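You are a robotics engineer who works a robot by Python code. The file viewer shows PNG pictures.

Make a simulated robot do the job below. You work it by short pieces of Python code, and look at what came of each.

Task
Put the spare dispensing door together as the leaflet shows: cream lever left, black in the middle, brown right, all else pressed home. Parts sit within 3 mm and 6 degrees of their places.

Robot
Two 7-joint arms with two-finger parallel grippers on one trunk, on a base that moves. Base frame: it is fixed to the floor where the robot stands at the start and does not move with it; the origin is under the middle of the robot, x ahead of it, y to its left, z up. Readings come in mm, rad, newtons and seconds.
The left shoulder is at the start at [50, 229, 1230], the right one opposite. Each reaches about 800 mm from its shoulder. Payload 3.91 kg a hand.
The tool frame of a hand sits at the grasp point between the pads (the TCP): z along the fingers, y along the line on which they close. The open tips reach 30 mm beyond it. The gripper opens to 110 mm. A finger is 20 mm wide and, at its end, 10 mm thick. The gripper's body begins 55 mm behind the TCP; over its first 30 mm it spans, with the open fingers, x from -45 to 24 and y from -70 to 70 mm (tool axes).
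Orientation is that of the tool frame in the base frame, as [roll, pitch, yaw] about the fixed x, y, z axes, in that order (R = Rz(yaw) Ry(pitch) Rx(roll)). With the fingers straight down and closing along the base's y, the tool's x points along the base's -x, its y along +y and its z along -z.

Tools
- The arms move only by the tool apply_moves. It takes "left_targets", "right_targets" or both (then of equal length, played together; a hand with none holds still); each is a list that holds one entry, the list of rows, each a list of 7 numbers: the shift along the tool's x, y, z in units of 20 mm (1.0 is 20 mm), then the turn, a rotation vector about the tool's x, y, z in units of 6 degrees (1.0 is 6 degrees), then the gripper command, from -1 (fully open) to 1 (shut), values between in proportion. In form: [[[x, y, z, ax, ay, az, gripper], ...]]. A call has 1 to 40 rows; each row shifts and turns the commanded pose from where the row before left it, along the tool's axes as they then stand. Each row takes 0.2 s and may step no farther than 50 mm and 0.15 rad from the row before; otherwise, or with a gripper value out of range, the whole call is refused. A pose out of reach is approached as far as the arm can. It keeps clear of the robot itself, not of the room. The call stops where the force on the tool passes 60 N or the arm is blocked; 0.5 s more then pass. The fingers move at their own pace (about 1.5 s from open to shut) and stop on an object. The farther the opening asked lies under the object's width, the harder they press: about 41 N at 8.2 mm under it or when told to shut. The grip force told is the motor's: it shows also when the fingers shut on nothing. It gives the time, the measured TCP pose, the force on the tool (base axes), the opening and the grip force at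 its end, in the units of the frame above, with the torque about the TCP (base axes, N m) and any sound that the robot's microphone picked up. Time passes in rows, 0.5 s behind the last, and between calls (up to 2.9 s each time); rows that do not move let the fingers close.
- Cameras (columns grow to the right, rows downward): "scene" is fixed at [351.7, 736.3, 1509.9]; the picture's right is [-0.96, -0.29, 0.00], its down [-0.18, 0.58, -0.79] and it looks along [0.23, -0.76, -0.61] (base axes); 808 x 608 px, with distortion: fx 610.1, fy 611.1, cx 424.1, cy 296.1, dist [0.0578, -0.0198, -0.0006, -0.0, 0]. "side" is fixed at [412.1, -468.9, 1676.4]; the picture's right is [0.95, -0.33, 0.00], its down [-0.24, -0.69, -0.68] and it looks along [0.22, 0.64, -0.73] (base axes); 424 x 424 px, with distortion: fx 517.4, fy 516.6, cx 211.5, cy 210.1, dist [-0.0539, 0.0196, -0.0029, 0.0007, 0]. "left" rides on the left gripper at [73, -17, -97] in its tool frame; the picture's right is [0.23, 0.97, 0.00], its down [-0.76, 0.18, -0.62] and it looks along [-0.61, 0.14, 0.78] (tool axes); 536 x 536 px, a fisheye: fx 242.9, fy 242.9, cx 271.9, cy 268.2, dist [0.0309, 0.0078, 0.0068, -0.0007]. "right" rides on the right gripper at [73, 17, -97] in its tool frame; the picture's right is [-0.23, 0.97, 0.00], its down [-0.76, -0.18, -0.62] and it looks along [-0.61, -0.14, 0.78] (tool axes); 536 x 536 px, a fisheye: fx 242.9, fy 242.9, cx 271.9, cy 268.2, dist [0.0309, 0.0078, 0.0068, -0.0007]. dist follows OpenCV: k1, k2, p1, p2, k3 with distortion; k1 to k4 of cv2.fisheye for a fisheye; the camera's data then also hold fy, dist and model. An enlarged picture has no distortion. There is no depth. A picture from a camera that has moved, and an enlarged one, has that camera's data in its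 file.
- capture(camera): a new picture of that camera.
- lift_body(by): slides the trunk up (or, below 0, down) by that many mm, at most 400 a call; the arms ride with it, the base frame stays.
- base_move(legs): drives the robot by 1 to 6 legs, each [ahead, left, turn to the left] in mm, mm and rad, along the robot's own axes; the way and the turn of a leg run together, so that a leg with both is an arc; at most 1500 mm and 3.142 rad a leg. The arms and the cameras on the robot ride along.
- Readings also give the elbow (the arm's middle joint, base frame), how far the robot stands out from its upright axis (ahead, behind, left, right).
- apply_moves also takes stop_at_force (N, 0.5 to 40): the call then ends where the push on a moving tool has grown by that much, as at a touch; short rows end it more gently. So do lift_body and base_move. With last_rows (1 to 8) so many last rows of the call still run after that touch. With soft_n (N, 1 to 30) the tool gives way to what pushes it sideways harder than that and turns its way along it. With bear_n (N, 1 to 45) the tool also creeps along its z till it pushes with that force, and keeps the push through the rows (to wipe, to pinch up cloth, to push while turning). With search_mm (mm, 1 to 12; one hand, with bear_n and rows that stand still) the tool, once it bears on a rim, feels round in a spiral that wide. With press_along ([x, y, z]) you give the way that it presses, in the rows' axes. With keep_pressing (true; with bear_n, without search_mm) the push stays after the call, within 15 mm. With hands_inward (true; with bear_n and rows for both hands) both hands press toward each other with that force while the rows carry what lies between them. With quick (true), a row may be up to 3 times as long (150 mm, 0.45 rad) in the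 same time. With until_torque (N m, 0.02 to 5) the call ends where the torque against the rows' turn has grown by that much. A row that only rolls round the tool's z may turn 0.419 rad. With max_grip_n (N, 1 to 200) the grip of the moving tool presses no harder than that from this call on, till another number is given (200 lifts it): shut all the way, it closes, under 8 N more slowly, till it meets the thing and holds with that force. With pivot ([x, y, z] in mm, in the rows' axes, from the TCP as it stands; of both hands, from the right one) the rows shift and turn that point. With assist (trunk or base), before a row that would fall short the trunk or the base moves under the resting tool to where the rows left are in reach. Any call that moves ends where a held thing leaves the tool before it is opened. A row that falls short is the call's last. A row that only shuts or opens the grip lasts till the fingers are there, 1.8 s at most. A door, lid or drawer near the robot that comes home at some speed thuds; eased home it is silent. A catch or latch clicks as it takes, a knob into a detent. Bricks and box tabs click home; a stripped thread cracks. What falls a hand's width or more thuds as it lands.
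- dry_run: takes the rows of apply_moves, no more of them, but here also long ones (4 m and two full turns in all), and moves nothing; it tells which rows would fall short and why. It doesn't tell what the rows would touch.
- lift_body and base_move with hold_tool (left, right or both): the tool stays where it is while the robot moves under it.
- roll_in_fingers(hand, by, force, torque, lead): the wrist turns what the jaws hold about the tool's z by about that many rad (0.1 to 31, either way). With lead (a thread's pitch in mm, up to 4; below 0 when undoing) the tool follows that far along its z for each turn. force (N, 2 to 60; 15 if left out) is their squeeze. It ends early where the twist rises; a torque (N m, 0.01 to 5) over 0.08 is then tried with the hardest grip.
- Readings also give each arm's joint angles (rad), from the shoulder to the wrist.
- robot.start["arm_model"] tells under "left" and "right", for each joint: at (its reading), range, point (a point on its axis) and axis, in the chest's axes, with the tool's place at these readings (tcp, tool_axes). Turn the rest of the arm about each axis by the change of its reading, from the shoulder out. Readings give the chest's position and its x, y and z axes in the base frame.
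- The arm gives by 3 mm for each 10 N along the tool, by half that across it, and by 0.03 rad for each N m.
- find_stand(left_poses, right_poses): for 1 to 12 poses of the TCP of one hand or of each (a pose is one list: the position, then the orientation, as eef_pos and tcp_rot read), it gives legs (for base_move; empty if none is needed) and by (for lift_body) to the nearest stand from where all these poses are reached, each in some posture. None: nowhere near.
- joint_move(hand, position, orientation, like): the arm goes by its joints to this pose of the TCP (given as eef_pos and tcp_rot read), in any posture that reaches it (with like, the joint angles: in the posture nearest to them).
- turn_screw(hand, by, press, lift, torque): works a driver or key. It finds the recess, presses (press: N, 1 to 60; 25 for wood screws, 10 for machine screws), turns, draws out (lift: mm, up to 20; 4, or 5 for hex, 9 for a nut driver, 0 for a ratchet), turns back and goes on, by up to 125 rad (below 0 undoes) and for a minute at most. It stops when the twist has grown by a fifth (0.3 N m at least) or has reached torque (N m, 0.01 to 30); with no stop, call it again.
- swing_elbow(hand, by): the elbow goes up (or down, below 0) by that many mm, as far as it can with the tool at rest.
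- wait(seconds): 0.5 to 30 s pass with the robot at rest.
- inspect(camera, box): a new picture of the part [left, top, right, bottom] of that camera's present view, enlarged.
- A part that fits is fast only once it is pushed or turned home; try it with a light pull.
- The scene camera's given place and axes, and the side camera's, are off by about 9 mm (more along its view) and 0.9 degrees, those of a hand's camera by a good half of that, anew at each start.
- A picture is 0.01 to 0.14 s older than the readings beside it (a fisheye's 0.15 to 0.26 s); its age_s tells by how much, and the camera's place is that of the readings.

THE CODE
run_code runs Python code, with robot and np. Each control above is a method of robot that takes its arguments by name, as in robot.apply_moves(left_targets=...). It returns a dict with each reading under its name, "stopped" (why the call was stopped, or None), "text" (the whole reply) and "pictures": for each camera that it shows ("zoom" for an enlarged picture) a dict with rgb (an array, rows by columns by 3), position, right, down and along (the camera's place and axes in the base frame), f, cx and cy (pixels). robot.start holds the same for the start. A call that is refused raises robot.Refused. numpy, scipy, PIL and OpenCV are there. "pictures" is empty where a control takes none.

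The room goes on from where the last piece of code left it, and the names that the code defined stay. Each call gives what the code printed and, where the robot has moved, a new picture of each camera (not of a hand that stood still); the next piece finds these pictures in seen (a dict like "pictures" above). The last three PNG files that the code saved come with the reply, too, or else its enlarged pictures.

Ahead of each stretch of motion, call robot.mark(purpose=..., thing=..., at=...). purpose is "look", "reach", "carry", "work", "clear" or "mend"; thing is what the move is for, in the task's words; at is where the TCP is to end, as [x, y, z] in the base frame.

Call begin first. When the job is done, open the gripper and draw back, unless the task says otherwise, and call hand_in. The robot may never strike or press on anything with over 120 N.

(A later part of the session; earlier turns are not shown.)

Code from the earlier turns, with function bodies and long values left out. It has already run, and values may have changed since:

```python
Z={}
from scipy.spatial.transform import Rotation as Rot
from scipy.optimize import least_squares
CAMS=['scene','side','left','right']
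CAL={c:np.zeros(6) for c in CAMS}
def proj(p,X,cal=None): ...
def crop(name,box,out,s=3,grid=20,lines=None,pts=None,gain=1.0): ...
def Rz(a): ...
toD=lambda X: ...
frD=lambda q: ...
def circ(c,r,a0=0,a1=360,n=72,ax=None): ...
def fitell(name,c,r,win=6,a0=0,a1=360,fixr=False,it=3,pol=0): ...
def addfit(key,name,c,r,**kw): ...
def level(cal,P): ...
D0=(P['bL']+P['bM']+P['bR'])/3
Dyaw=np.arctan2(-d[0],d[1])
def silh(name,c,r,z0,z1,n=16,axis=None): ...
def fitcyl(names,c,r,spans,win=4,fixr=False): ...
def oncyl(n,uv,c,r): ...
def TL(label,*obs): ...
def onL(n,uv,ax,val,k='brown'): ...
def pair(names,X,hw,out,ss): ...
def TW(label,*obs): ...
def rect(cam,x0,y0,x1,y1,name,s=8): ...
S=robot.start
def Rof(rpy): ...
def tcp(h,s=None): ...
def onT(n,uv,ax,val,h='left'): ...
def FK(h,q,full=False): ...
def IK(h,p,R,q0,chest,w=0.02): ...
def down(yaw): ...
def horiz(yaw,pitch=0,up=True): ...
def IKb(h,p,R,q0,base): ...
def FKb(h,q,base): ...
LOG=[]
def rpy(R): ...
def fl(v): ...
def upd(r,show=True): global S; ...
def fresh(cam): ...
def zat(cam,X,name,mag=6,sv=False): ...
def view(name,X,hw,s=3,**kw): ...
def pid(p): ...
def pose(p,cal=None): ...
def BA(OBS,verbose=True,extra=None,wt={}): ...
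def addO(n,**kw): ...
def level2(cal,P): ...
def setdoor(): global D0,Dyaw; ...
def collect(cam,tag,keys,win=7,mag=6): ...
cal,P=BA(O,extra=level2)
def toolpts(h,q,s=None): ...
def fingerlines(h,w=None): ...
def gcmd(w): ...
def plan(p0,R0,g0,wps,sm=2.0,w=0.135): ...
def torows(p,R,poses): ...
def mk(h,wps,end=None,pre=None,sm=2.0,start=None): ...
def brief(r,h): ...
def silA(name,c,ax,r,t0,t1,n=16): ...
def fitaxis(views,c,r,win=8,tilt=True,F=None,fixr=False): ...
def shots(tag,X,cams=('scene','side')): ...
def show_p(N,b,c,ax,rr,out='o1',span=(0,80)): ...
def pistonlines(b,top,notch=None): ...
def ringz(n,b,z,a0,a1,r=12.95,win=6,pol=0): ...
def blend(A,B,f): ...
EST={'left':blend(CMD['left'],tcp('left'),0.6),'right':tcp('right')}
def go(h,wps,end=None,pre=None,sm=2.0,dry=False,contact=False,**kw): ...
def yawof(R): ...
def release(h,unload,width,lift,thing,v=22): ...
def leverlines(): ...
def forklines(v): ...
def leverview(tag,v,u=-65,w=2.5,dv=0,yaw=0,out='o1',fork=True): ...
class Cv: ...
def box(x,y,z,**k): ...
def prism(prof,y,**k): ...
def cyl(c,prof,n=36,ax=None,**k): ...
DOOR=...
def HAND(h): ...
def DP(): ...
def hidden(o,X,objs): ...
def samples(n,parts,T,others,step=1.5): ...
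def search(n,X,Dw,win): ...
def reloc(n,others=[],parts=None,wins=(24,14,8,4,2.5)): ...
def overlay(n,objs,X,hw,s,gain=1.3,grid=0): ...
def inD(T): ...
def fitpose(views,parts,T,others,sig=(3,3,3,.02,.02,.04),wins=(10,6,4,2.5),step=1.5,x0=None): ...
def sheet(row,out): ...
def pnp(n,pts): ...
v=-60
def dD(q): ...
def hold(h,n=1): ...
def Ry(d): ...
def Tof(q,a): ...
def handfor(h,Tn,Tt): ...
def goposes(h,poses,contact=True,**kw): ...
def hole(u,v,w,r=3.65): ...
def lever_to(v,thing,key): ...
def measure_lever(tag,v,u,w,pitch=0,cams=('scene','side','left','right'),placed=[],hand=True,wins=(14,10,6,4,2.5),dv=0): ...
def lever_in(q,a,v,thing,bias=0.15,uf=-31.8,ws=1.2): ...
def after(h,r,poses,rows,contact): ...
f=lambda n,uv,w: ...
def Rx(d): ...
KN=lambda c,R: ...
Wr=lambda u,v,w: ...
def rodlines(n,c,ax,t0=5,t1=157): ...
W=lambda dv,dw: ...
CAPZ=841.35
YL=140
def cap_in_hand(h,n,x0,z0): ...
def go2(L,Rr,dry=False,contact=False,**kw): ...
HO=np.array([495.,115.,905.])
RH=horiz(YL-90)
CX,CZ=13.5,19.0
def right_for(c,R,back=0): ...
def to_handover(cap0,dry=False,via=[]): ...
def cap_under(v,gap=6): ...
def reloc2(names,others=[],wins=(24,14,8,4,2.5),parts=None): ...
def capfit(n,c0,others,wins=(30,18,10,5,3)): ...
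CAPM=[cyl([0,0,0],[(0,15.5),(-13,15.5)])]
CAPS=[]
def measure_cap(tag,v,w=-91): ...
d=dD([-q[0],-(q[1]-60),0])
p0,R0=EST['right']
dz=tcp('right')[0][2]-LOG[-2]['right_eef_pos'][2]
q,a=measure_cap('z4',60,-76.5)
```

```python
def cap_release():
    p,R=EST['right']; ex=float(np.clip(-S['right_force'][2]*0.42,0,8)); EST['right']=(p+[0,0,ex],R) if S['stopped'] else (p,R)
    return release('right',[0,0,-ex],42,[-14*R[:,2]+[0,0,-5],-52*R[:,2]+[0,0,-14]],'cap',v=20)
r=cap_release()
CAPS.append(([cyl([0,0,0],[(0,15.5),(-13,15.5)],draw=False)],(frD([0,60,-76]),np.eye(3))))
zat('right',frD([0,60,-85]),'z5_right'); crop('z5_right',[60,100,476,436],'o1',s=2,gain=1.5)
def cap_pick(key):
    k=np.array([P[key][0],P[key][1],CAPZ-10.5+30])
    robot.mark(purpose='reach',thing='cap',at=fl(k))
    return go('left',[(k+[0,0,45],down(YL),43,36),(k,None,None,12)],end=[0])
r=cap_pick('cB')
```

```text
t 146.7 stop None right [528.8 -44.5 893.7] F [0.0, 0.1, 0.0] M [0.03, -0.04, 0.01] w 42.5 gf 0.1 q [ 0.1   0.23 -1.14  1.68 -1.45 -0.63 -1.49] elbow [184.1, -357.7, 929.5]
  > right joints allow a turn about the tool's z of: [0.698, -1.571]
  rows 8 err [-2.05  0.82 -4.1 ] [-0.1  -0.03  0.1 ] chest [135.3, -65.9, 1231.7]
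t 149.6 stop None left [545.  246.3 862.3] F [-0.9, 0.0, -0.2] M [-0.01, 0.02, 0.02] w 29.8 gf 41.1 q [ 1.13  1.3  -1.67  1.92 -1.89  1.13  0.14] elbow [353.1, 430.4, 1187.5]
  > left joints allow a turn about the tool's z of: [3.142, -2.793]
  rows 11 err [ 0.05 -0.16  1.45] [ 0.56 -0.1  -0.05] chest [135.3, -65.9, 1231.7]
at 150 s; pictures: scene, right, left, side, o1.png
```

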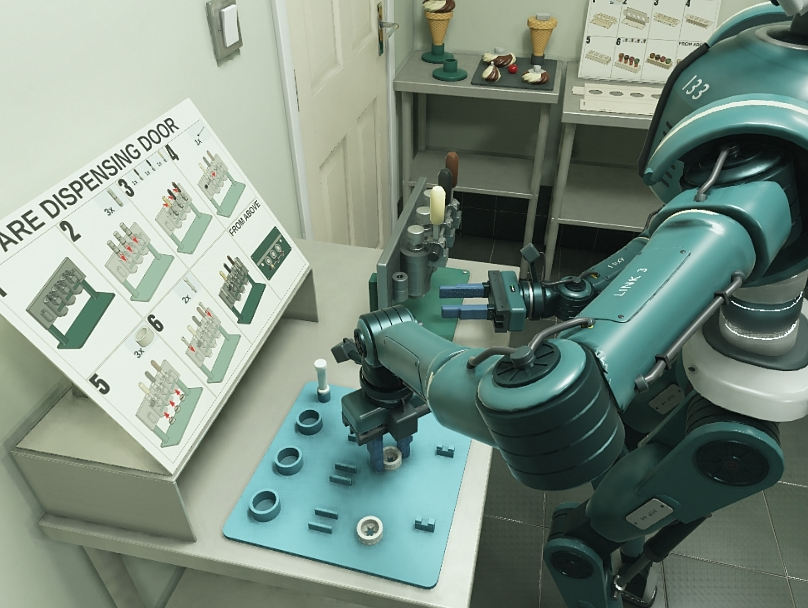

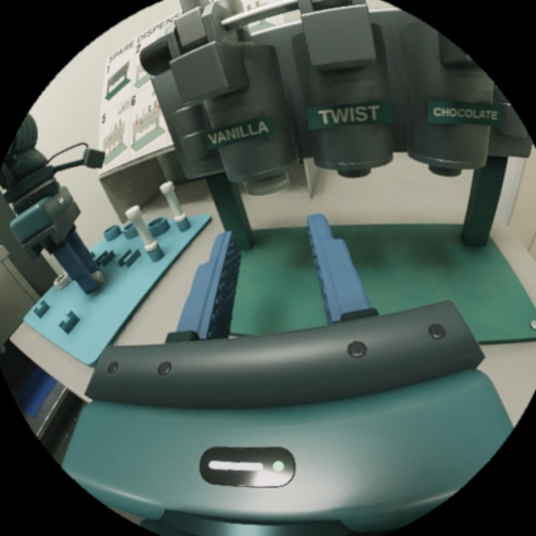

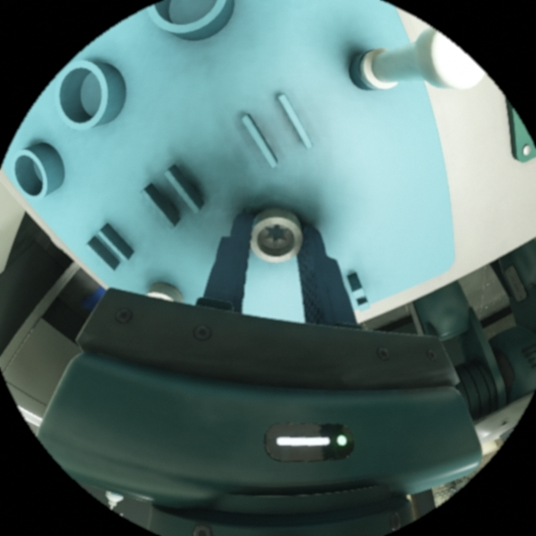

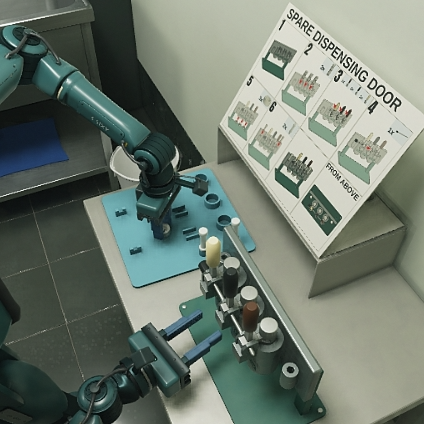

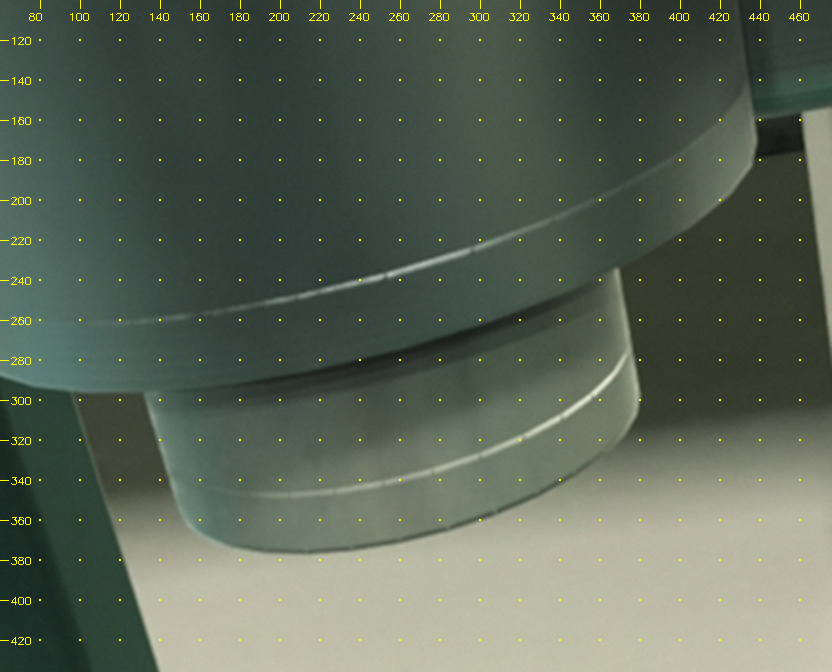

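```python
q,a=measure_cap('z6',60,-76)
r=to_handover(P['cB'])
N=shots('y5',HO-[0,0,5],CAMS[1:])
sheet([view(n,HO-[0,0,5],hw,s=s,lines=fingerlines('right')+[circ(HO,15.45),circ(HO-[0,0,13],15.45)],gain=1.1,grid=0) for n,hw,s in zip(N,[(120,120),(260,260),(260,260)],[2.4,1.1,1.1])],'o2')
```

```text
pose fit [('z6_right', 110, 0.52), ('z6w_right', 572, 0.72)]
  reloc door seemed at [0.86 2.07 0.13] [-0.22  0.7   0.2 ]
  capfit 33 0.21
CAP [  0.3    0.27 -75.92] [ 0.15 -0.86  0.  ]
t 151.9 stop None left [494.2 115.1 924.8] F [0.5, 0.0, -0.5] M [-0.01, -0.01, 0.02] w 29.8 gf 41.3 q [ 1.24  1.09 -1.64  2.24 -1.92  1.4   0.64] elbow [409.4, 395.6, 1176.2]
  > left joints allow a turn about the tool's z of: [3.665, -2.443]
  > right joints allow a turn about the tool's z of: [4.189, -1.745]
  rows 11 err [-0.81  0.14 -0.07] [ 0.42 -0.07 -0.04] chest [135.4, -65.0, 1230.1]
t 151.9 stop None right [459.9  75.2 892.2] F [-0.9, 0.5, -0.4] M [0.0, 0.01, 0.0] w 46.3 gf 0.0 q [ 0.22  0.17 -1.34  1.62 -1.52 -0.3  -1.36] elbow [216.5, -343.4, 930.3]
  > left joints allow a turn about the tool's z of: [3.665, -2.443]
  > right joints allow a turn about the tool's z of: [4.189, -1.745]
  rows 11 err [-0.39  1.57  0.7 ] [-0.15 -0.04 -0.13] chest [135.4, -65.0, 1230.1]
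at 152 s; pictures: scene, right, left, side, o1.png, o2.png
```

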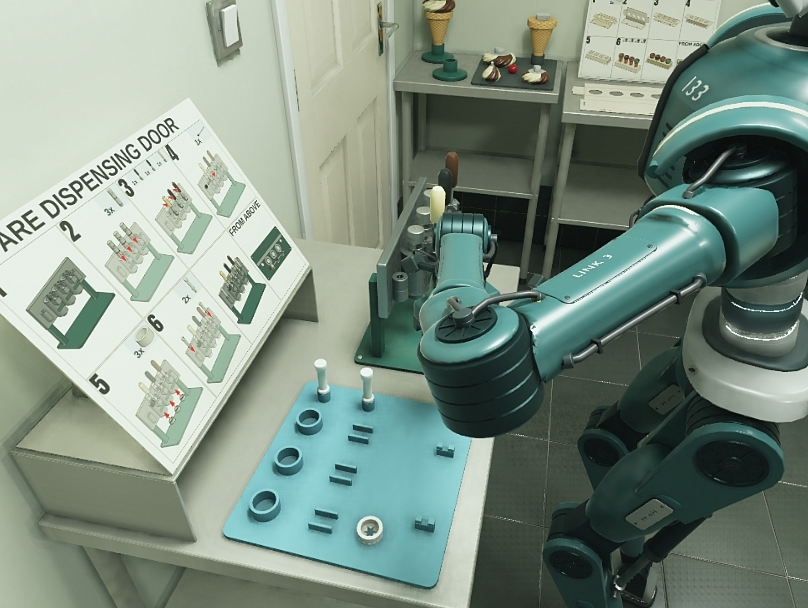

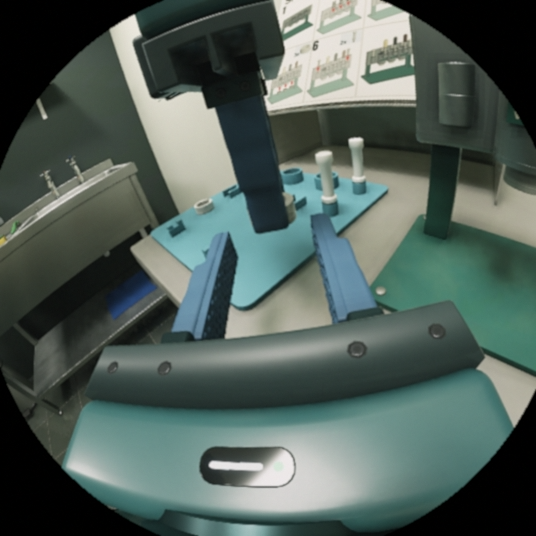

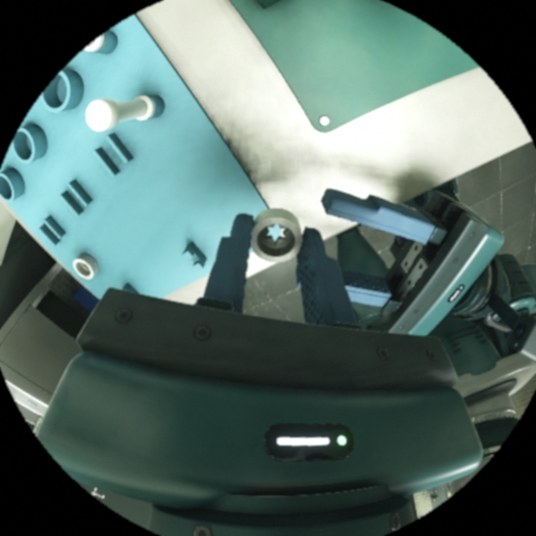

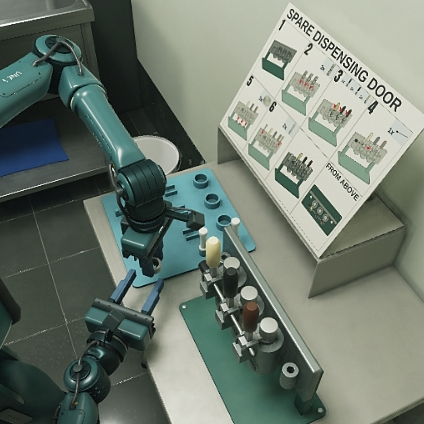

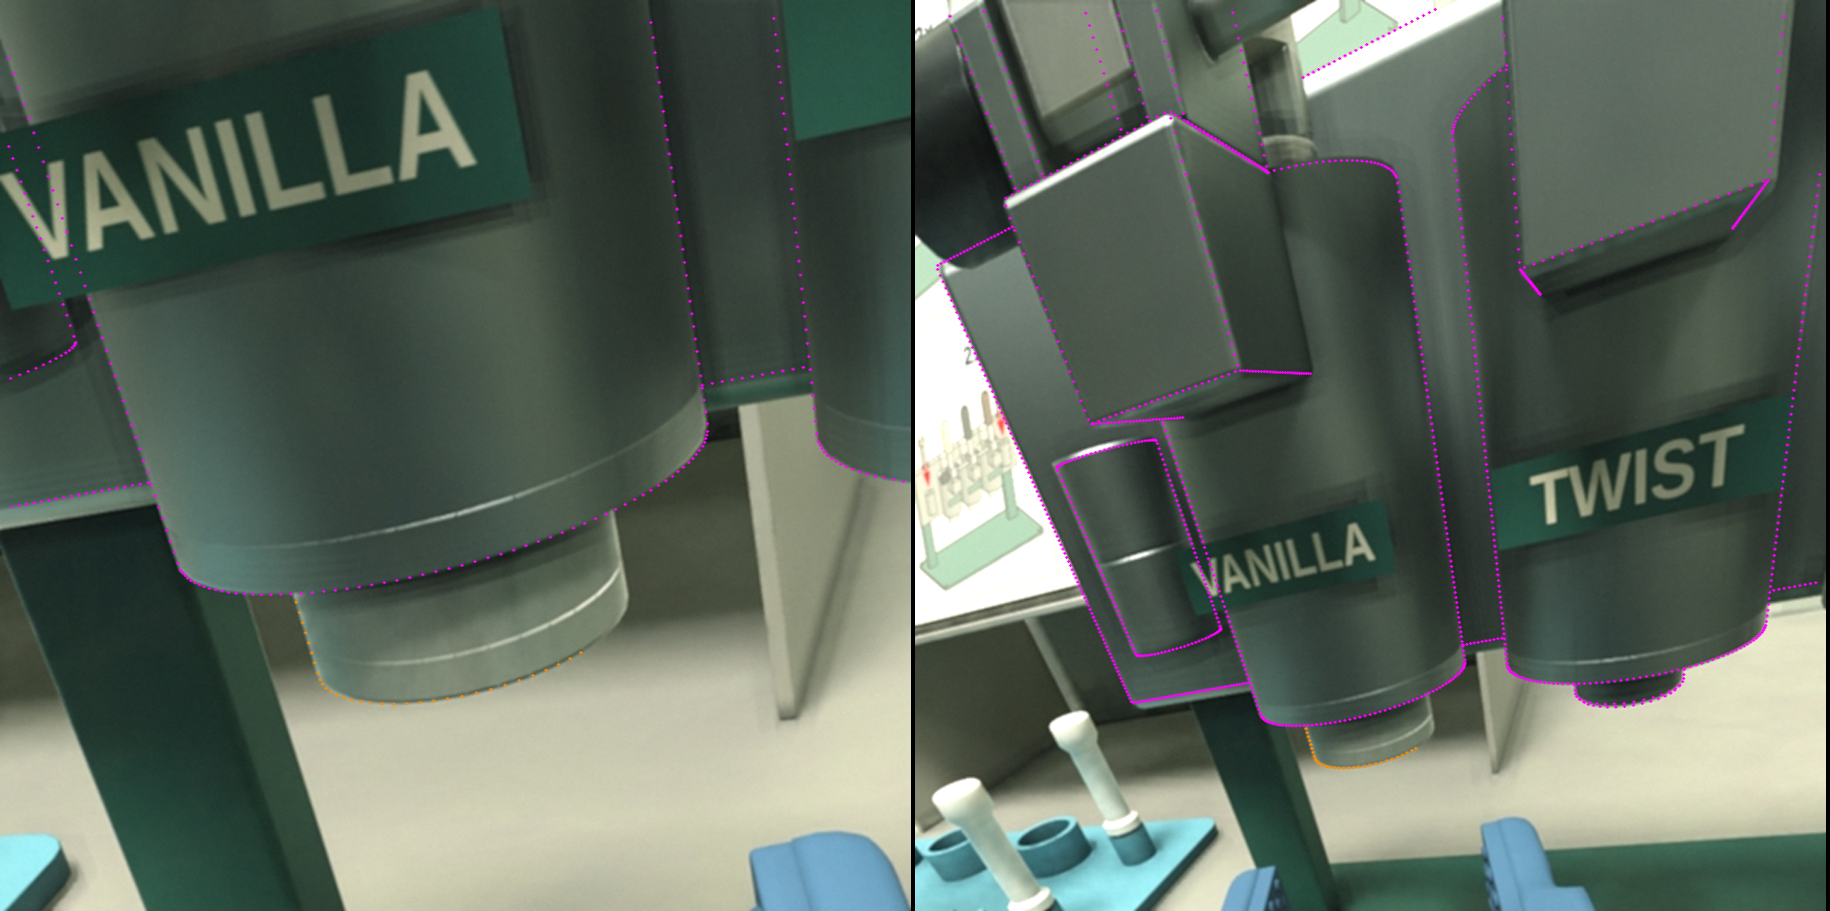

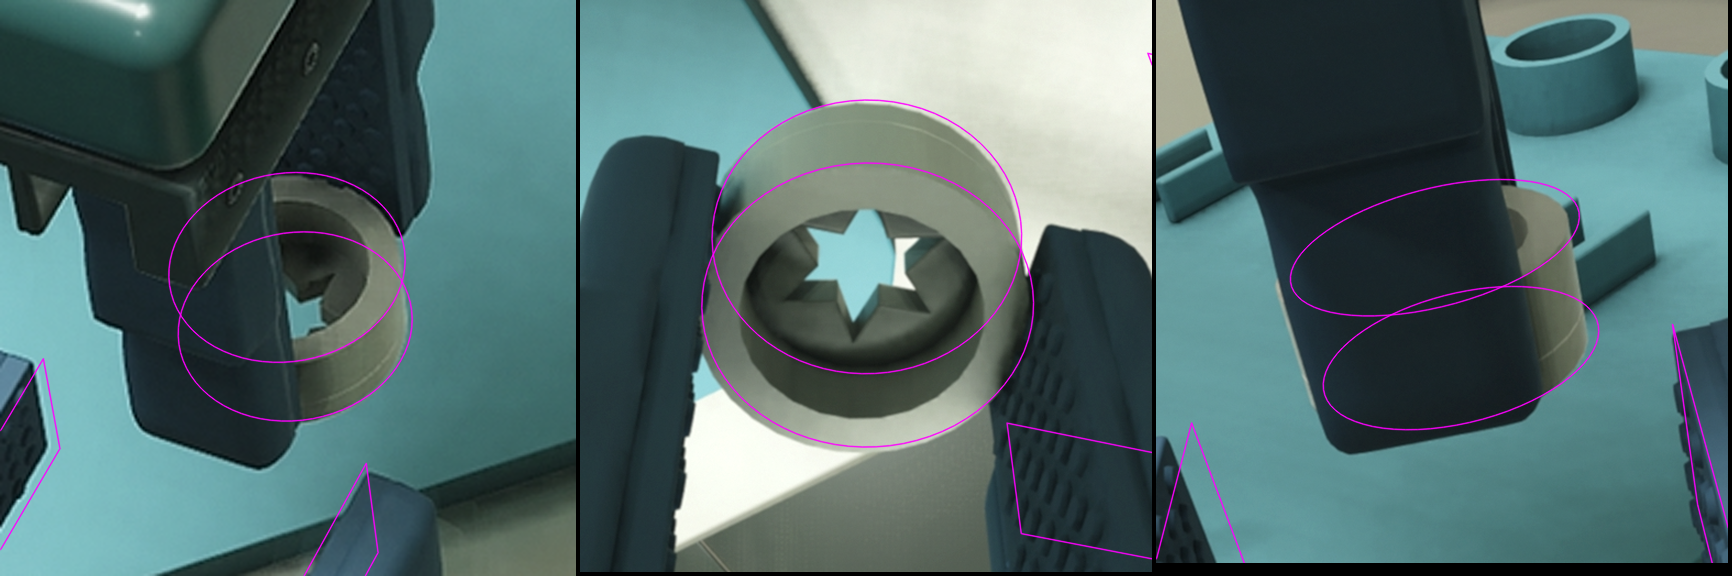

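```python
def take(off):
    t=right_for(HO+off,RH); robot.mark(purpose='reach',thing='cap',at=fl(t))
    r=go('right',[(t,RH,None,12)],end=[0],sm=1.5,contact=True); print('left force',r['left_force'])
    assert 27.5<r['right_gripper_width']<32 and not r['stopped']
    return release('left',[0,0,0],43,[0,0,36],'cap',v=18)
r=take(-0.8*RH[:,1]+[0,0,-0.6])
r=cap_under(0)
q,a=measure_cap('z7',0)
```

```text
t 153.9 stop None right [482.3 100.3 889.6] F [0.5, -0.2, 1.2] M [0.01, 0.03, -0.06] w 29.5 gf 40.9 q [ 0.27  0.07 -1.34  1.49 -1.55 -0.3  -1.3 ] elbow [236.1, -315.2, 934.4]
  > right joints allow a turn about the tool's z of: [4.189, -1.745]
  rows 6 err [ 0.13 -0.66 -1.3 ] [ 0.01  0.   -0.19] chest [135.3, -64.9, 1230.1]
left force [-0.9, -0.1, -0.5]
t 155.5 stop None left [494.2 115.1 961.3] F [-0.6, -0.6, 0.3] M [0.0, 0.01, 0.02] w 42.7 gf 0.0 q [ 1.31  1.11 -1.58  2.29 -1.83  1.47  0.64] elbow [408.7, 400.2, 1192.2]
  > left joints allow a turn about the tool's z of: [3.665, -2.269]
  rows 5 err [-0.61  0.11  0.45] [ 0.39  0.03 -0.03] chest [135.3, -65.0, 1230.1]
t 158.1 stop None right [584.4 -88.4 894.6] F [0.7, 0.9, -0.3] M [-0.02, 0.02, 0.01] w 29.5 gf 41.0 q [ 0.21  0.28 -1.06  1.63 -1.39 -0.54 -1.41] elbow [208.9, -378.0, 938.7]
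  > right joints allow a turn about the tool's z of: [4.363, -1.745]
  rows 13 err [ 0.62 -0.45 -1.19] [-0.04  0.02 -0.04] chest [134.9, -65.8, 1231.8]
  pose fit [('z7_right', 54, 0.58), ('z7w_right', 246, 0.71)]
  reloc door seemed at [-0.8   1.77 -0.38] [ 0.09 -0.2  -0.02]
  capfit 167 0.33
CAP [ -0.91  -1.38 -91.47] [0.23 0.33 0.  ]
at 158 s; pictures: scene, right, left, side, o1.png
```

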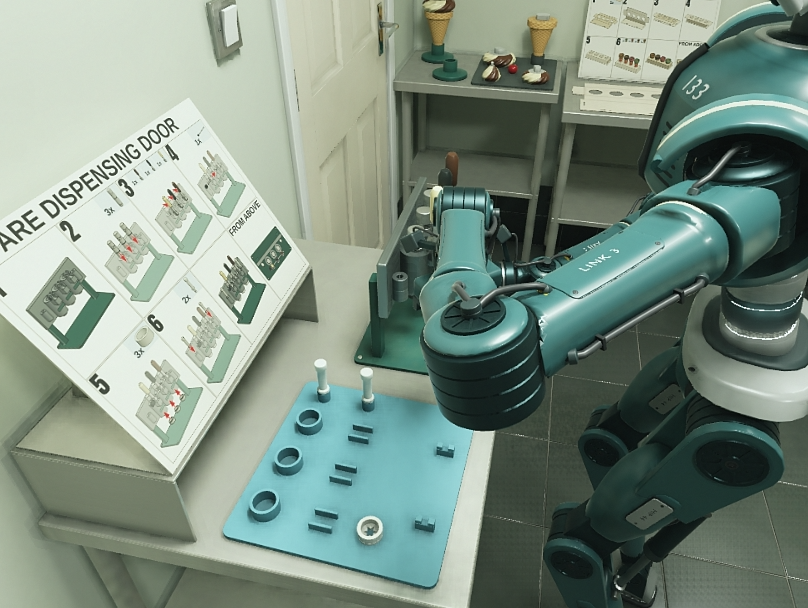

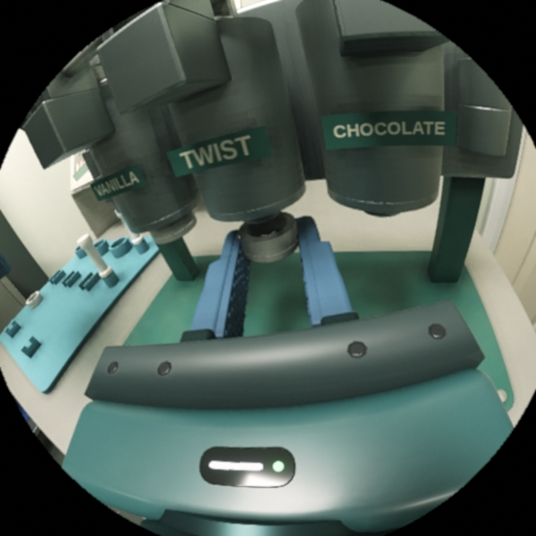

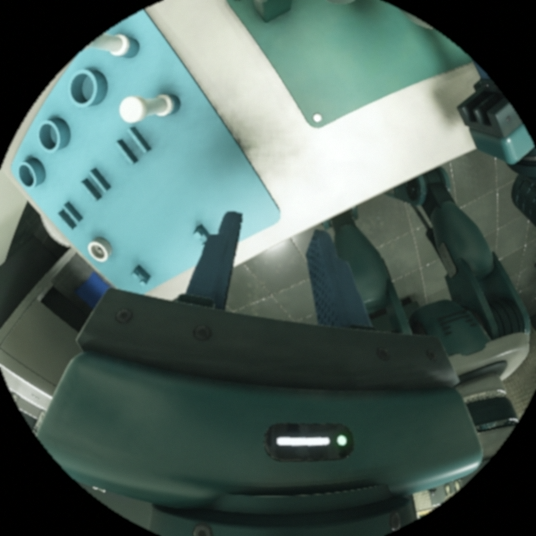

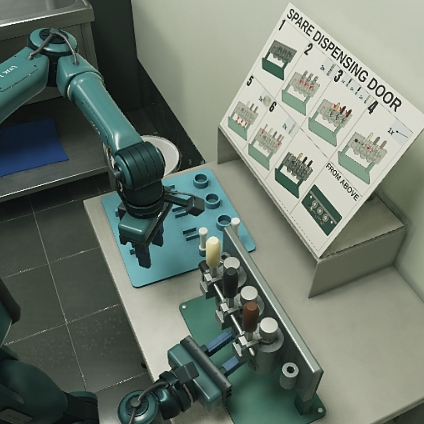

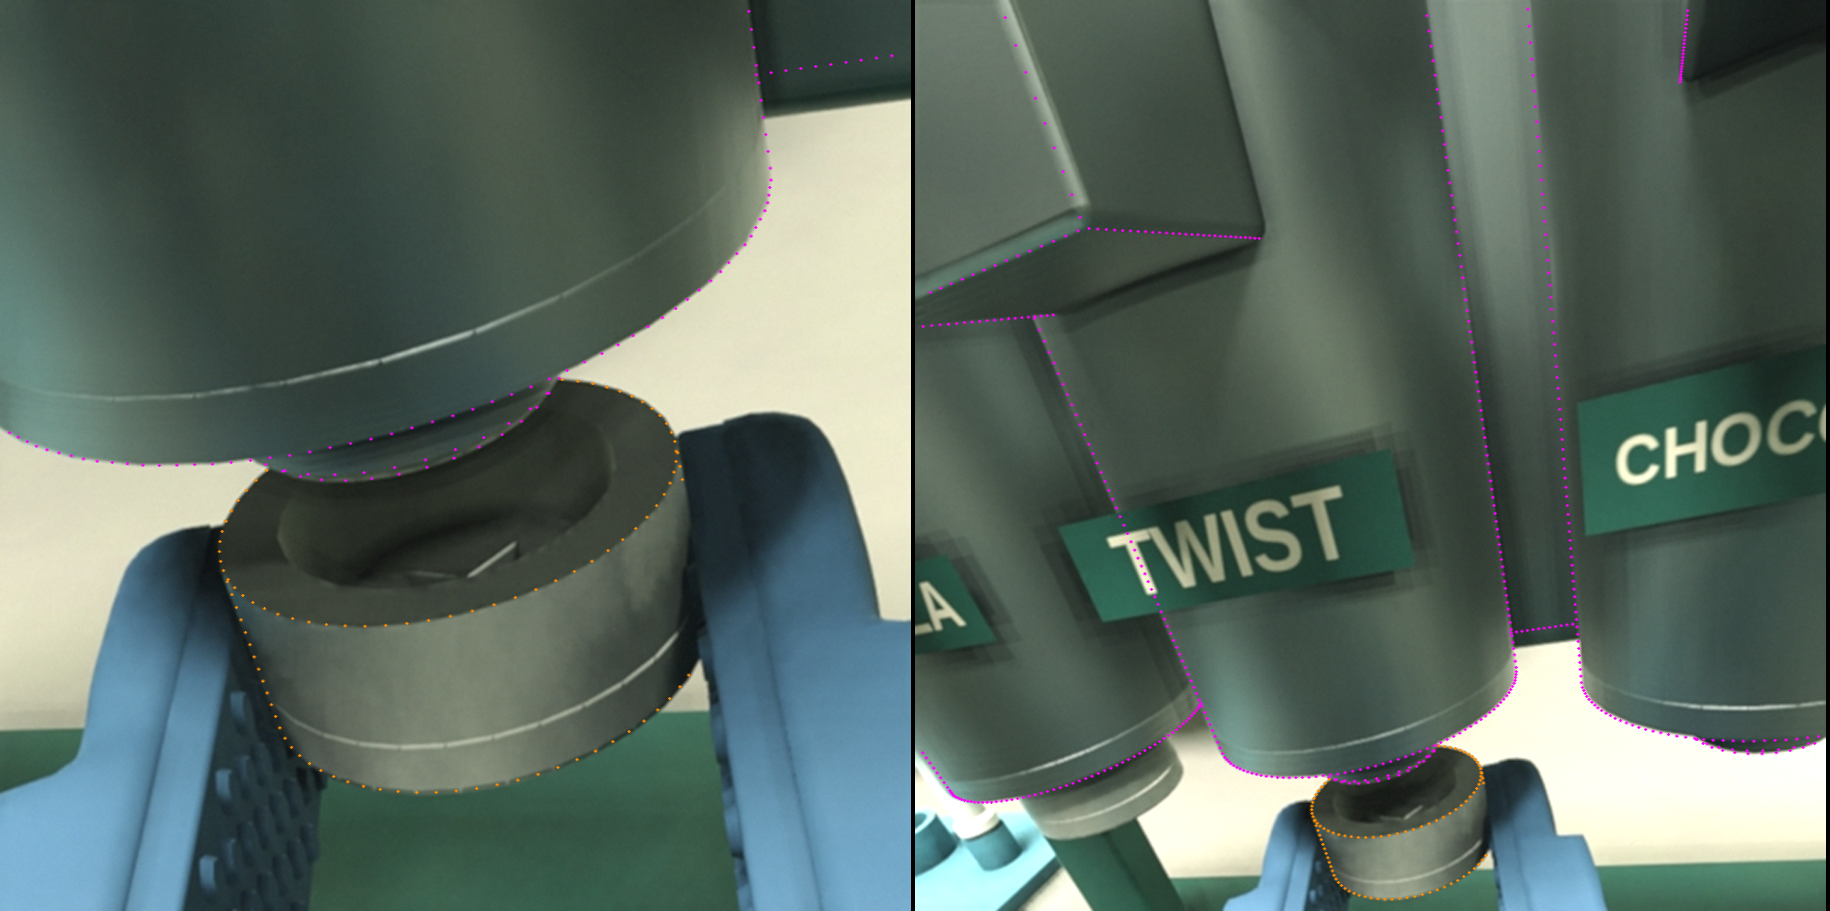

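```python
import inspect as _i
print(q, v if 'v' in globals() else None, EST['right'][0], tcp('right')[0], CAPS)
```

```text
[ -0.91  -1.38 -91.47] -60 [583.94 -88.06 895.5 ] [584.4 -88.4 894.6] [([<Cv object at 0x7f4cc3f2dbe0>], (array([596.24, -21.69, 924.29]), array([[1., 0., 0.],
       [0., 1., 0.],
       [0., 0., 1.]])))]
at 158 s; pictures: none, as the robot has not moved
```

```python
p0,R0=EST['right']; d=dD([-q[0],-q[1],0]); print(d)
robot.mark(purpose='work',thing='cap',at=fl(p0+d+[0,0,15.5]))
r=go('right',[(p0+d+[0,0,3],None,None,2),(p0+d+[0,0,16],None,None,2.5)],sm=1,stop_at_force=7,contact=True,end=[0])
print(r['text']); print(tcp('right')[0]-p0)
```

```text
[0.79 1.46 0.  ]
t 160.2 stop stopped in row 8 (right hand): the force on the tool changed by as much as was asked; the commanded pose now lies on the row's line, as far along as the tool got right [584.3 -86.6 904.5] F [0.4, 0.9, -1.2] M [-0.05, 0.07, 0.0] w 29.5 gf 41.4 q [ 0.21  0.28 -1.05  1.67 -1.33 -0.53 -1.48] elbow [208.9, -378.0, 938.7]
  > right joints allow a turn about the tool's z of: [2.094, -2.269]
  > stopped in row 8 (right hand): the force on the tool changed by as much as was asked; the commanded pose now lies on the row's line, as far along as the tool got
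  rows 9 err [-0.42 -0.   -7.  ] [-0.09  0.03  0.09] chest [135.0, -65.7, 1231.8]
clock: 160.2
left_eef_pos: [494.6, 115.3, 961.1]
left_tcp_rot: [-3.133, 0.007, -0.697]
left_force: [0.2, 0.8, -0.2]
left_moment: [0.0, -0.02, 0.04]
left_gripper_width: 42.7
left_grasp_force: 0.1
left_joint angles: [1.304, 1.11, -1.587, 2.281, -1.833, 1.464, 0.639]
left_elbow: [404.6, 396.1, 1190.0]
right_eef_pos: [584.3, -86.6, 904.5]
right_tcp_rot: [2.229, -1.569, 1.263]
right_force: [0.4, 0.9, -1.2]
right_moment: [-0.05, 0.07, 0.0]
right_gripper_width: 29.5
right_grasp_force: 41.4
right_joint angles: [0.209, 0.283, -1.052, 1.665, -1.326, -0.534, -1.484]
right_elbow: [208.9, -378.0, 938.7]
right joints allow a turn about the tool's z of: [2.094, -2.269]
trunk travel left (down, up): [-452.0, 51.0]
robot x, y, heading: [137.4, -65.9, -0.151]
stands out: [487.0, 295.0, 556.0, 365.0]
chest position: [135.0, -65.7, 1231.8]
chest axes: [[0.989, -0.1482, -0.0001], [0.1482, 0.989, 0.0], [0.0001, 0.0, 1.0]]
stopped in row 8 (right hand): the force on the tool changed by as much as was asked; the commanded pose now lies on the row's line, as far along as the tool got
[0.36 1.46 9.  ]
at 160 s; pictures: scene, right, side
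```

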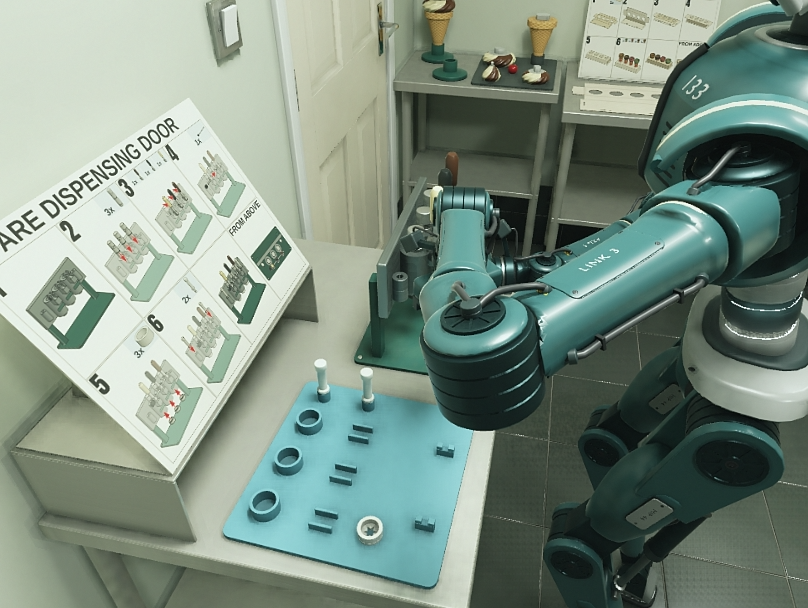

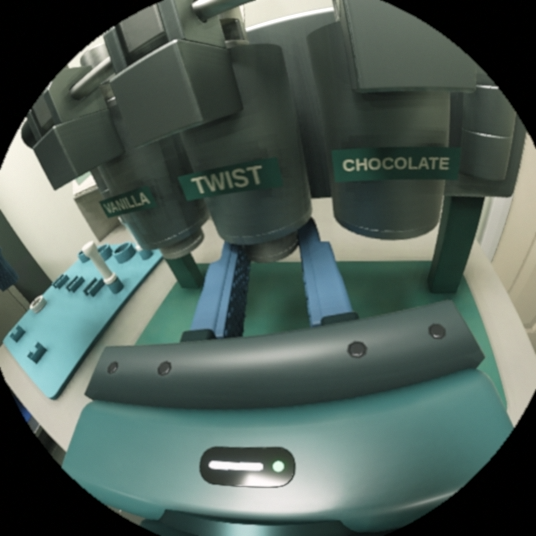

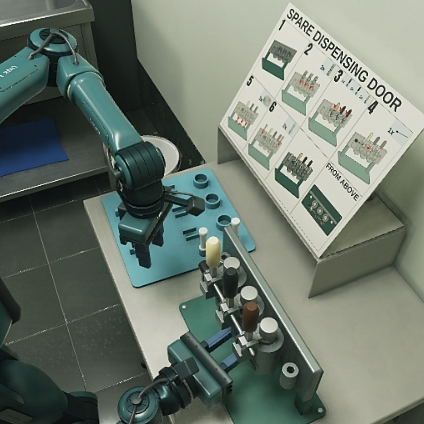

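```python
try:
    q2,a2=measure_cap('c2b',0,-81.5)
except Exception as e: print(e)
for l in LOG[-22:]: print(str(l)[:260])
```

```text
pose fit [('c2b_right', 38, 0.51), ('c2bw_right', 207, 0.44)]
  reloc door seemed at [-1.15  2.49  1.63] [ 0.21 -0.42  0.69]
  capfit 33 0.25
CAP [  0.34   0.2  -80.73] [0.06 0.26 0.  ]
{'stopped': None, 'text': "clock: 107.8\nleft_eef_pos: [467.0, 380.9, 878.6]\nleft_tcp_rot: [-3.14, -0.612, -1.519]\nleft_force: [0.3, -0.1, 0.5]\nleft_mean force: [0.0, -0.13, 0.02]\nleft_moment: [0.0, -0.01, -0.02]\nleft_gripper_width: 34.1\nleft_grasp_force
{'stopped': None, 'text': "clock: 109.6\nleft_eef_pos: [467.6, 368.3, 861.8]\nleft_tcp_rot: [-3.14, -0.612, -1.521]\nleft_force: [0.6, 0.0, -0.1]\nleft_moment: [0.01, 0.0, 0.01]\nleft_gripper_width: 16.1\nleft_grasp_force: 41.2\nleft_joint angles: [1.201, 1.67
{'stopped': None, 'text': "clock: 112.9\nleft_eef_pos: [543.3, 181.9, 1026.7]\nleft_tcp_rot: [3.139, -0.617, -1.477]\nleft_force: [0.6, 1.0, 0.3]\nleft_mean force: [-0.09, -0.09, 0.16]\nleft_moment: [0.02, -0.01, 0.01]\nleft_gripper_width: 16.1\nleft_grasp_for
{'stopped': "stopped in row 22 (left hand): the force on the tool changed by as much as was asked; the commanded pose now lies on the row's line, as far along as the tool got", 'text': "clock: 117.8\nleft_eef_pos: [552.9, 92.7, 1027.0]\nleft_tcp_rot: [3.14, -0
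{'stopped': None, 'text': "clock: 121.9\nleft_eef_pos: [558.9, 23.0, 1027.1]\nleft_tcp_rot: [3.136, -0.61, -1.47]\nleft_force: [0.2, 7.4, 0.7]\nleft_moment: [0.02, -0.02, 0.02]\nleft_gripper_width: 16.1\nleft_grasp_force: 40.7\nleft_joint angles: [1.403, 1.105
{'stopped': "stopped in row 7 (left hand): the force on the tool changed by as much as was asked; the commanded pose now lies on the row's line, as far along as the tool got", 'text': "clock: 123.9\nleft_eef_pos: [558.5, 17.4, 1028.1]\nleft_tcp_rot: [3.13, -0.
{'stopped': None, 'text': "clock: 126.3\nleft_eef_pos: [557.1, 43.6, 1067.5]\nleft_tcp_rot: [3.13, -0.595, -1.468]\nleft_force: [-0.6, 0.1, 0.4]\nleft_moment: [0.01, 0.02, -0.01]\nleft_gripper_width: 31.3\nleft_grasp_force: 0.0\nleft_joint angles: [1.464, 1.17
{'stopped': None, 'text': "clock: 129.1\nleft_eef_pos: [544.6, 199.6, 876.5]\nleft_tcp_rot: [-3.138, 0.011, -0.696]\nleft_force: [-0.1, -0.1, 0.2]\nleft_moment: [0.0, 0.0, -0.04]\nleft_gripper_width: 43.7\nleft_grasp_force: 0.1\nleft_joint angles: [1.215, 1.19
{'stopped': None, 'text': "clock: 130.7\nleft_eef_pos: [547.6, 194.7, 861.4]\nleft_tcp_rot: [-3.141, 0.004, -0.697]\nleft_force: [0.2, 0.5, 0.1]\nleft_moment: [-0.03, 0.02, 0.03]\nleft_gripper_width: 30.1\nleft_grasp_force: 40.4\nleft_joint angles: [1.185, 1.1
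{'stopped': None, 'text': "clock: 133.7\nleft_eef_pos: [496.1, 112.4, 925.9]\nleft_tcp_rot: [-3.141, 0.004, -0.697]\nleft_force: [-1.3, -1.4, 0.0]\nleft_mean force: [-0.33, 0.01, 0.27]\nleft_moment: [-0.01, -0.02, 0.0]\nleft_gripper_width: 30.1\nleft_grasp_for
{'stopped': None, 'text': "clock: 135.7\nleft_eef_pos: [495.6, 112.7, 925.8]\nleft_tcp_rot: [-3.141, 0.009, -0.695]\nleft_force: [-1.6, 1.8, -0.8]\nleft_moment: [0.1, 0.04, -0.03]\nleft_gripper_width: 30.1\nleft_grasp_force: 40.7\nleft_joint angles: [1.267, 1.
{'stopped': None, 'text': "clock: 137.4\nleft_eef_pos: [497.4, 113.2, 960.9]\nleft_tcp_rot: [-3.133, 0.005, -0.699]\nleft_force: [0.1, 0.1, 0.3]\nleft_moment: [0.0, 0.05, -0.01]\nleft_gripper_width: 42.9\nleft_grasp_force: 0.1\nleft_joint angles: [1.332, 1.101
{'stopped': None, 'text': "clock: 140.0\nleft_eef_pos: [496.6, 112.8, 962.0]\nleft_tcp_rot: [-3.133, 0.005, -0.699]\nleft_force: [1.0, -0.3, 0.2]\nleft_mean force: [0.34, -0.3, 0.14]\nleft_moment: [0.02, -0.01, 0.03]\nleft_gripper_width: 42.9\nleft_grasp_force
{'stopped': "stopped in row 8 (right hand): the force on the tool changed by as much as was asked; the commanded pose now lies on the row's line, as far along as the tool got", 'text': "clock: 142.1\nleft_eef_pos: [496.8, 112.9, 962.0]\nleft_tcp_rot: [-3.133, 
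{'stopped': "stopped in row 8 (right hand): the force on the tool changed by as much as was asked; the commanded pose now lies on the row's line, as far along as the tool got", 'text': "clock: 144.4\nleft_eef_pos: [496.9, 112.7, 961.1]\nleft_tcp_rot: [-3.133, 
{'stopped': None, 'text': "clock: 146.7\nleft_eef_pos: [495.7, 113.7, 960.6]\nleft_tcp_rot: [-3.133, 0.005, -0.697]\nleft_force: [-0.2, -0.3, 0.1]\nleft_moment: [0.01, 0.01, -0.02]\nleft_gripper_width: 42.9\nleft_grasp_force: 0.0\nleft_joint angles: [1.33, 1.1
{'stopped': None, 'text': "clock: 149.6\nleft_eef_pos: [545.0, 246.3, 862.3]\nleft_tcp_rot: [-3.133, 0.005, -0.699]\nleft_force: [-0.9, 0.0, -0.2]\nleft_moment: [-0.01, 0.02, 0.02]\nleft_gripper_width: 29.8\nleft_grasp_force: 41.1\nleft_joint angles: [1.129, 1
{'stopped': None, 'text': "clock: 151.9\nleft_eef_pos: [494.2, 115.1, 924.8]\nleft_tcp_rot: [-3.133, 0.005, -0.699]\nleft_force: [0.5, 0.0, -0.5]\nleft_mean force: [0.08, 0.4, 0.07]\nleft_moment: [-0.01, -0.01, 0.02]\nleft_gripper_width: 29.8\nleft_grasp_force
{'stopped': None, 'text': "clock: 153.9\nleft_eef_pos: [494.0, 115.6, 924.6]\nleft_tcp_rot: [-3.133, 0.007, -0.697]\nleft_force: [-0.9, -0.1, -0.5]\nleft_moment: [-0.01, -0.01, 0.03]\nleft_gripper_width: 29.8\nleft_grasp_force: 40.7\nleft_joint angles: [1.243,
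{'stopped': None, 'text': "clock: 155.5\nleft_eef_pos: [494.2, 115.1, 961.3]\nleft_tcp_rot: [-3.133, 0.007, -0.699]\nleft_force: [-0.6, -0.6, 0.3]\nleft_moment: [0.0, 0.01, 0.02]\nleft_gripper_width: 42.7\nleft_grasp_force: 0.0\nleft_joint angles: [1.307, 1.11
{'stopped': None, 'text': "clock: 158.1\nleft_eef_pos: [494.5, 115.2, 961.1]\nleft_tcp_rot: [-3.133, 0.007, -0.697]\nleft_force: [0.2, 0.5, 1.1]\nleft_mean force: [0.01, 0.17, -0.16]\nleft_moment: [-0.02, 0.06, -0.01]\nleft_gripper_width: 42.7\nleft_grasp_forc
{'stopped': "stopped in row 8 (right hand): the force on the tool changed by as much as was asked; the commanded pose now lies on the row's line, as far along as the tool got", 'text': "clock: 160.2\nleft_eef_pos: [494.6, 115.3, 961.1]\nleft_tcp_rot: [-3.133,
at 160 s; pictures: o1.png
```

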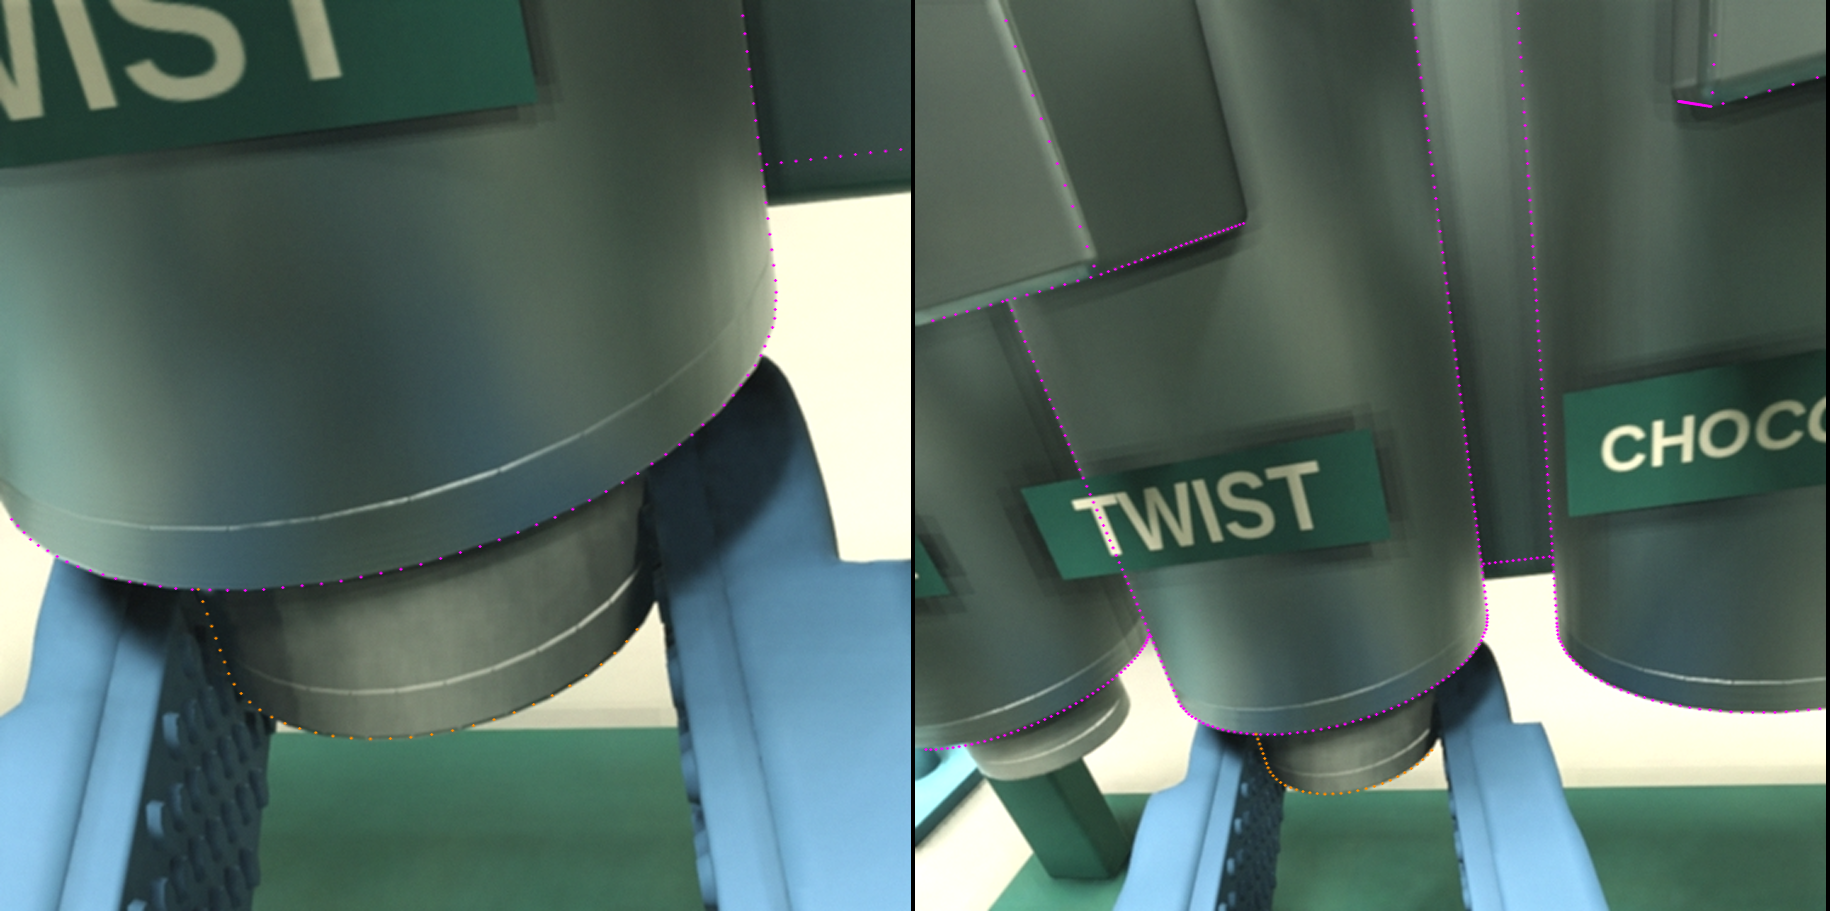

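```python
p0,R0=EST['right']; pm=tcp('right')[0]
robot.mark(purpose='work',thing='cap',at=fl(p0+[0,0,5.5]))
r=go('right',[(p0+[0,0,17],None,None,2.5)],sm=1,stop_at_force=26,contact=True)
print([l for l in r['text'].split('\n') if 'heard' in l or 'sound' in l]); print(tcp('right')[0]-pm, EST['right'][0]-tcp('right')[0])
```

```text
t 162.7 stop stopped in row 8 (right hand): the force on the tool changed by as much as was asked; the commanded pose now lies on the row's line, as far along as the tool got right [583.9 -87.3 911.5] F [-3.4, 0.7, -11.7] M [-0.07, 0.2, 0.03] w 29.5 gf 41.2 q [ 0.21  0.29 -1.05  1.7  -1.25 -0.53 -1.56] elbow [211.2, -381.5, 939.4]
  > right joints allow a turn about the tool's z of: [1.571, -2.269]
  > heard: snap
  > stopped in row 8 (right hand): the force on the tool changed by as much as was asked; the commanded pose now lies on the row's line, as far along as the tool got
  rows 8 err [ -0.4  -0.7 -10. ] [-0.45  0.63  0.32] chest [135.4, -65.7, 1231.9]
['heard: snap']
[-0.4 -0.7  7. ] [0. 0. 0.]
at 163 s; pictures: scene, right, side
```

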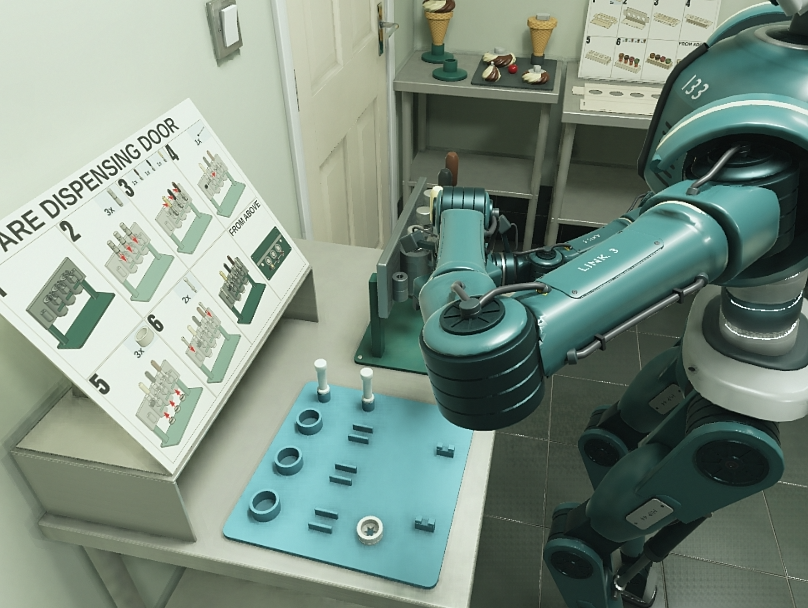

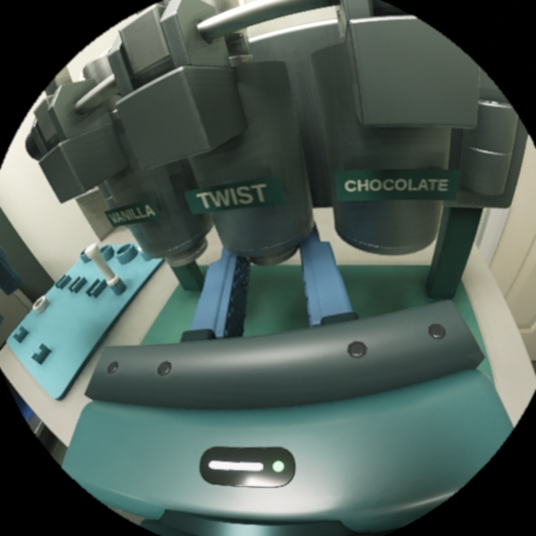

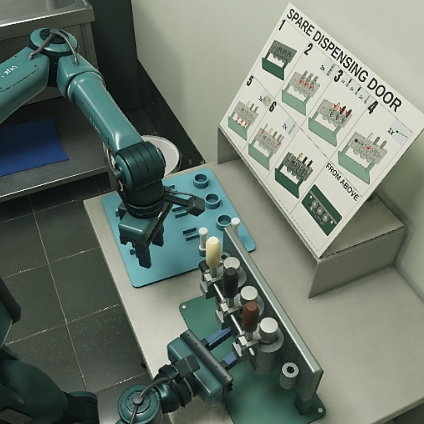

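```python
p,R=EST['right']
r=release('right',[0,0,-1.5],42,[-14*R[:,2]+[0,0,-5],-52*R[:,2]+[0,0,-14]],'cap',v=20)
q2,a2=measure_cap('c2c',0,-76)
```

```text
t 164.7 stop None right [ 537.1 -102.7  897.7] F [0.8, 1.1, -0.4] M [0.0, -0.01, -0.02] w 42.6 gf 0.0 q [ 0.1   0.38 -1.07  1.78 -1.43 -0.58 -1.42] elbow [171.2, -400.9, 937.5]
  > right joints allow a turn about the tool's z of: [4.363, -1.571]
  rows 8 err [2.07 2.38 1.69] [ 0.11 -0.13 -0.02] chest [134.9, -65.7, 1231.8]
  pose fit [('c2c_right', 122, 0.35), ('c2cw_right', 581, 0.58)]
  reloc door seemed at [-4.51  0.11  0.21] [ 0.27 -0.36  0.53]
  capfit 46 0.11
CAP [  2.69   1.07 -77.2 ] [ 0.47 -0.    0.  ]
at 165 s; pictures: scene, right, side, o1.png
```

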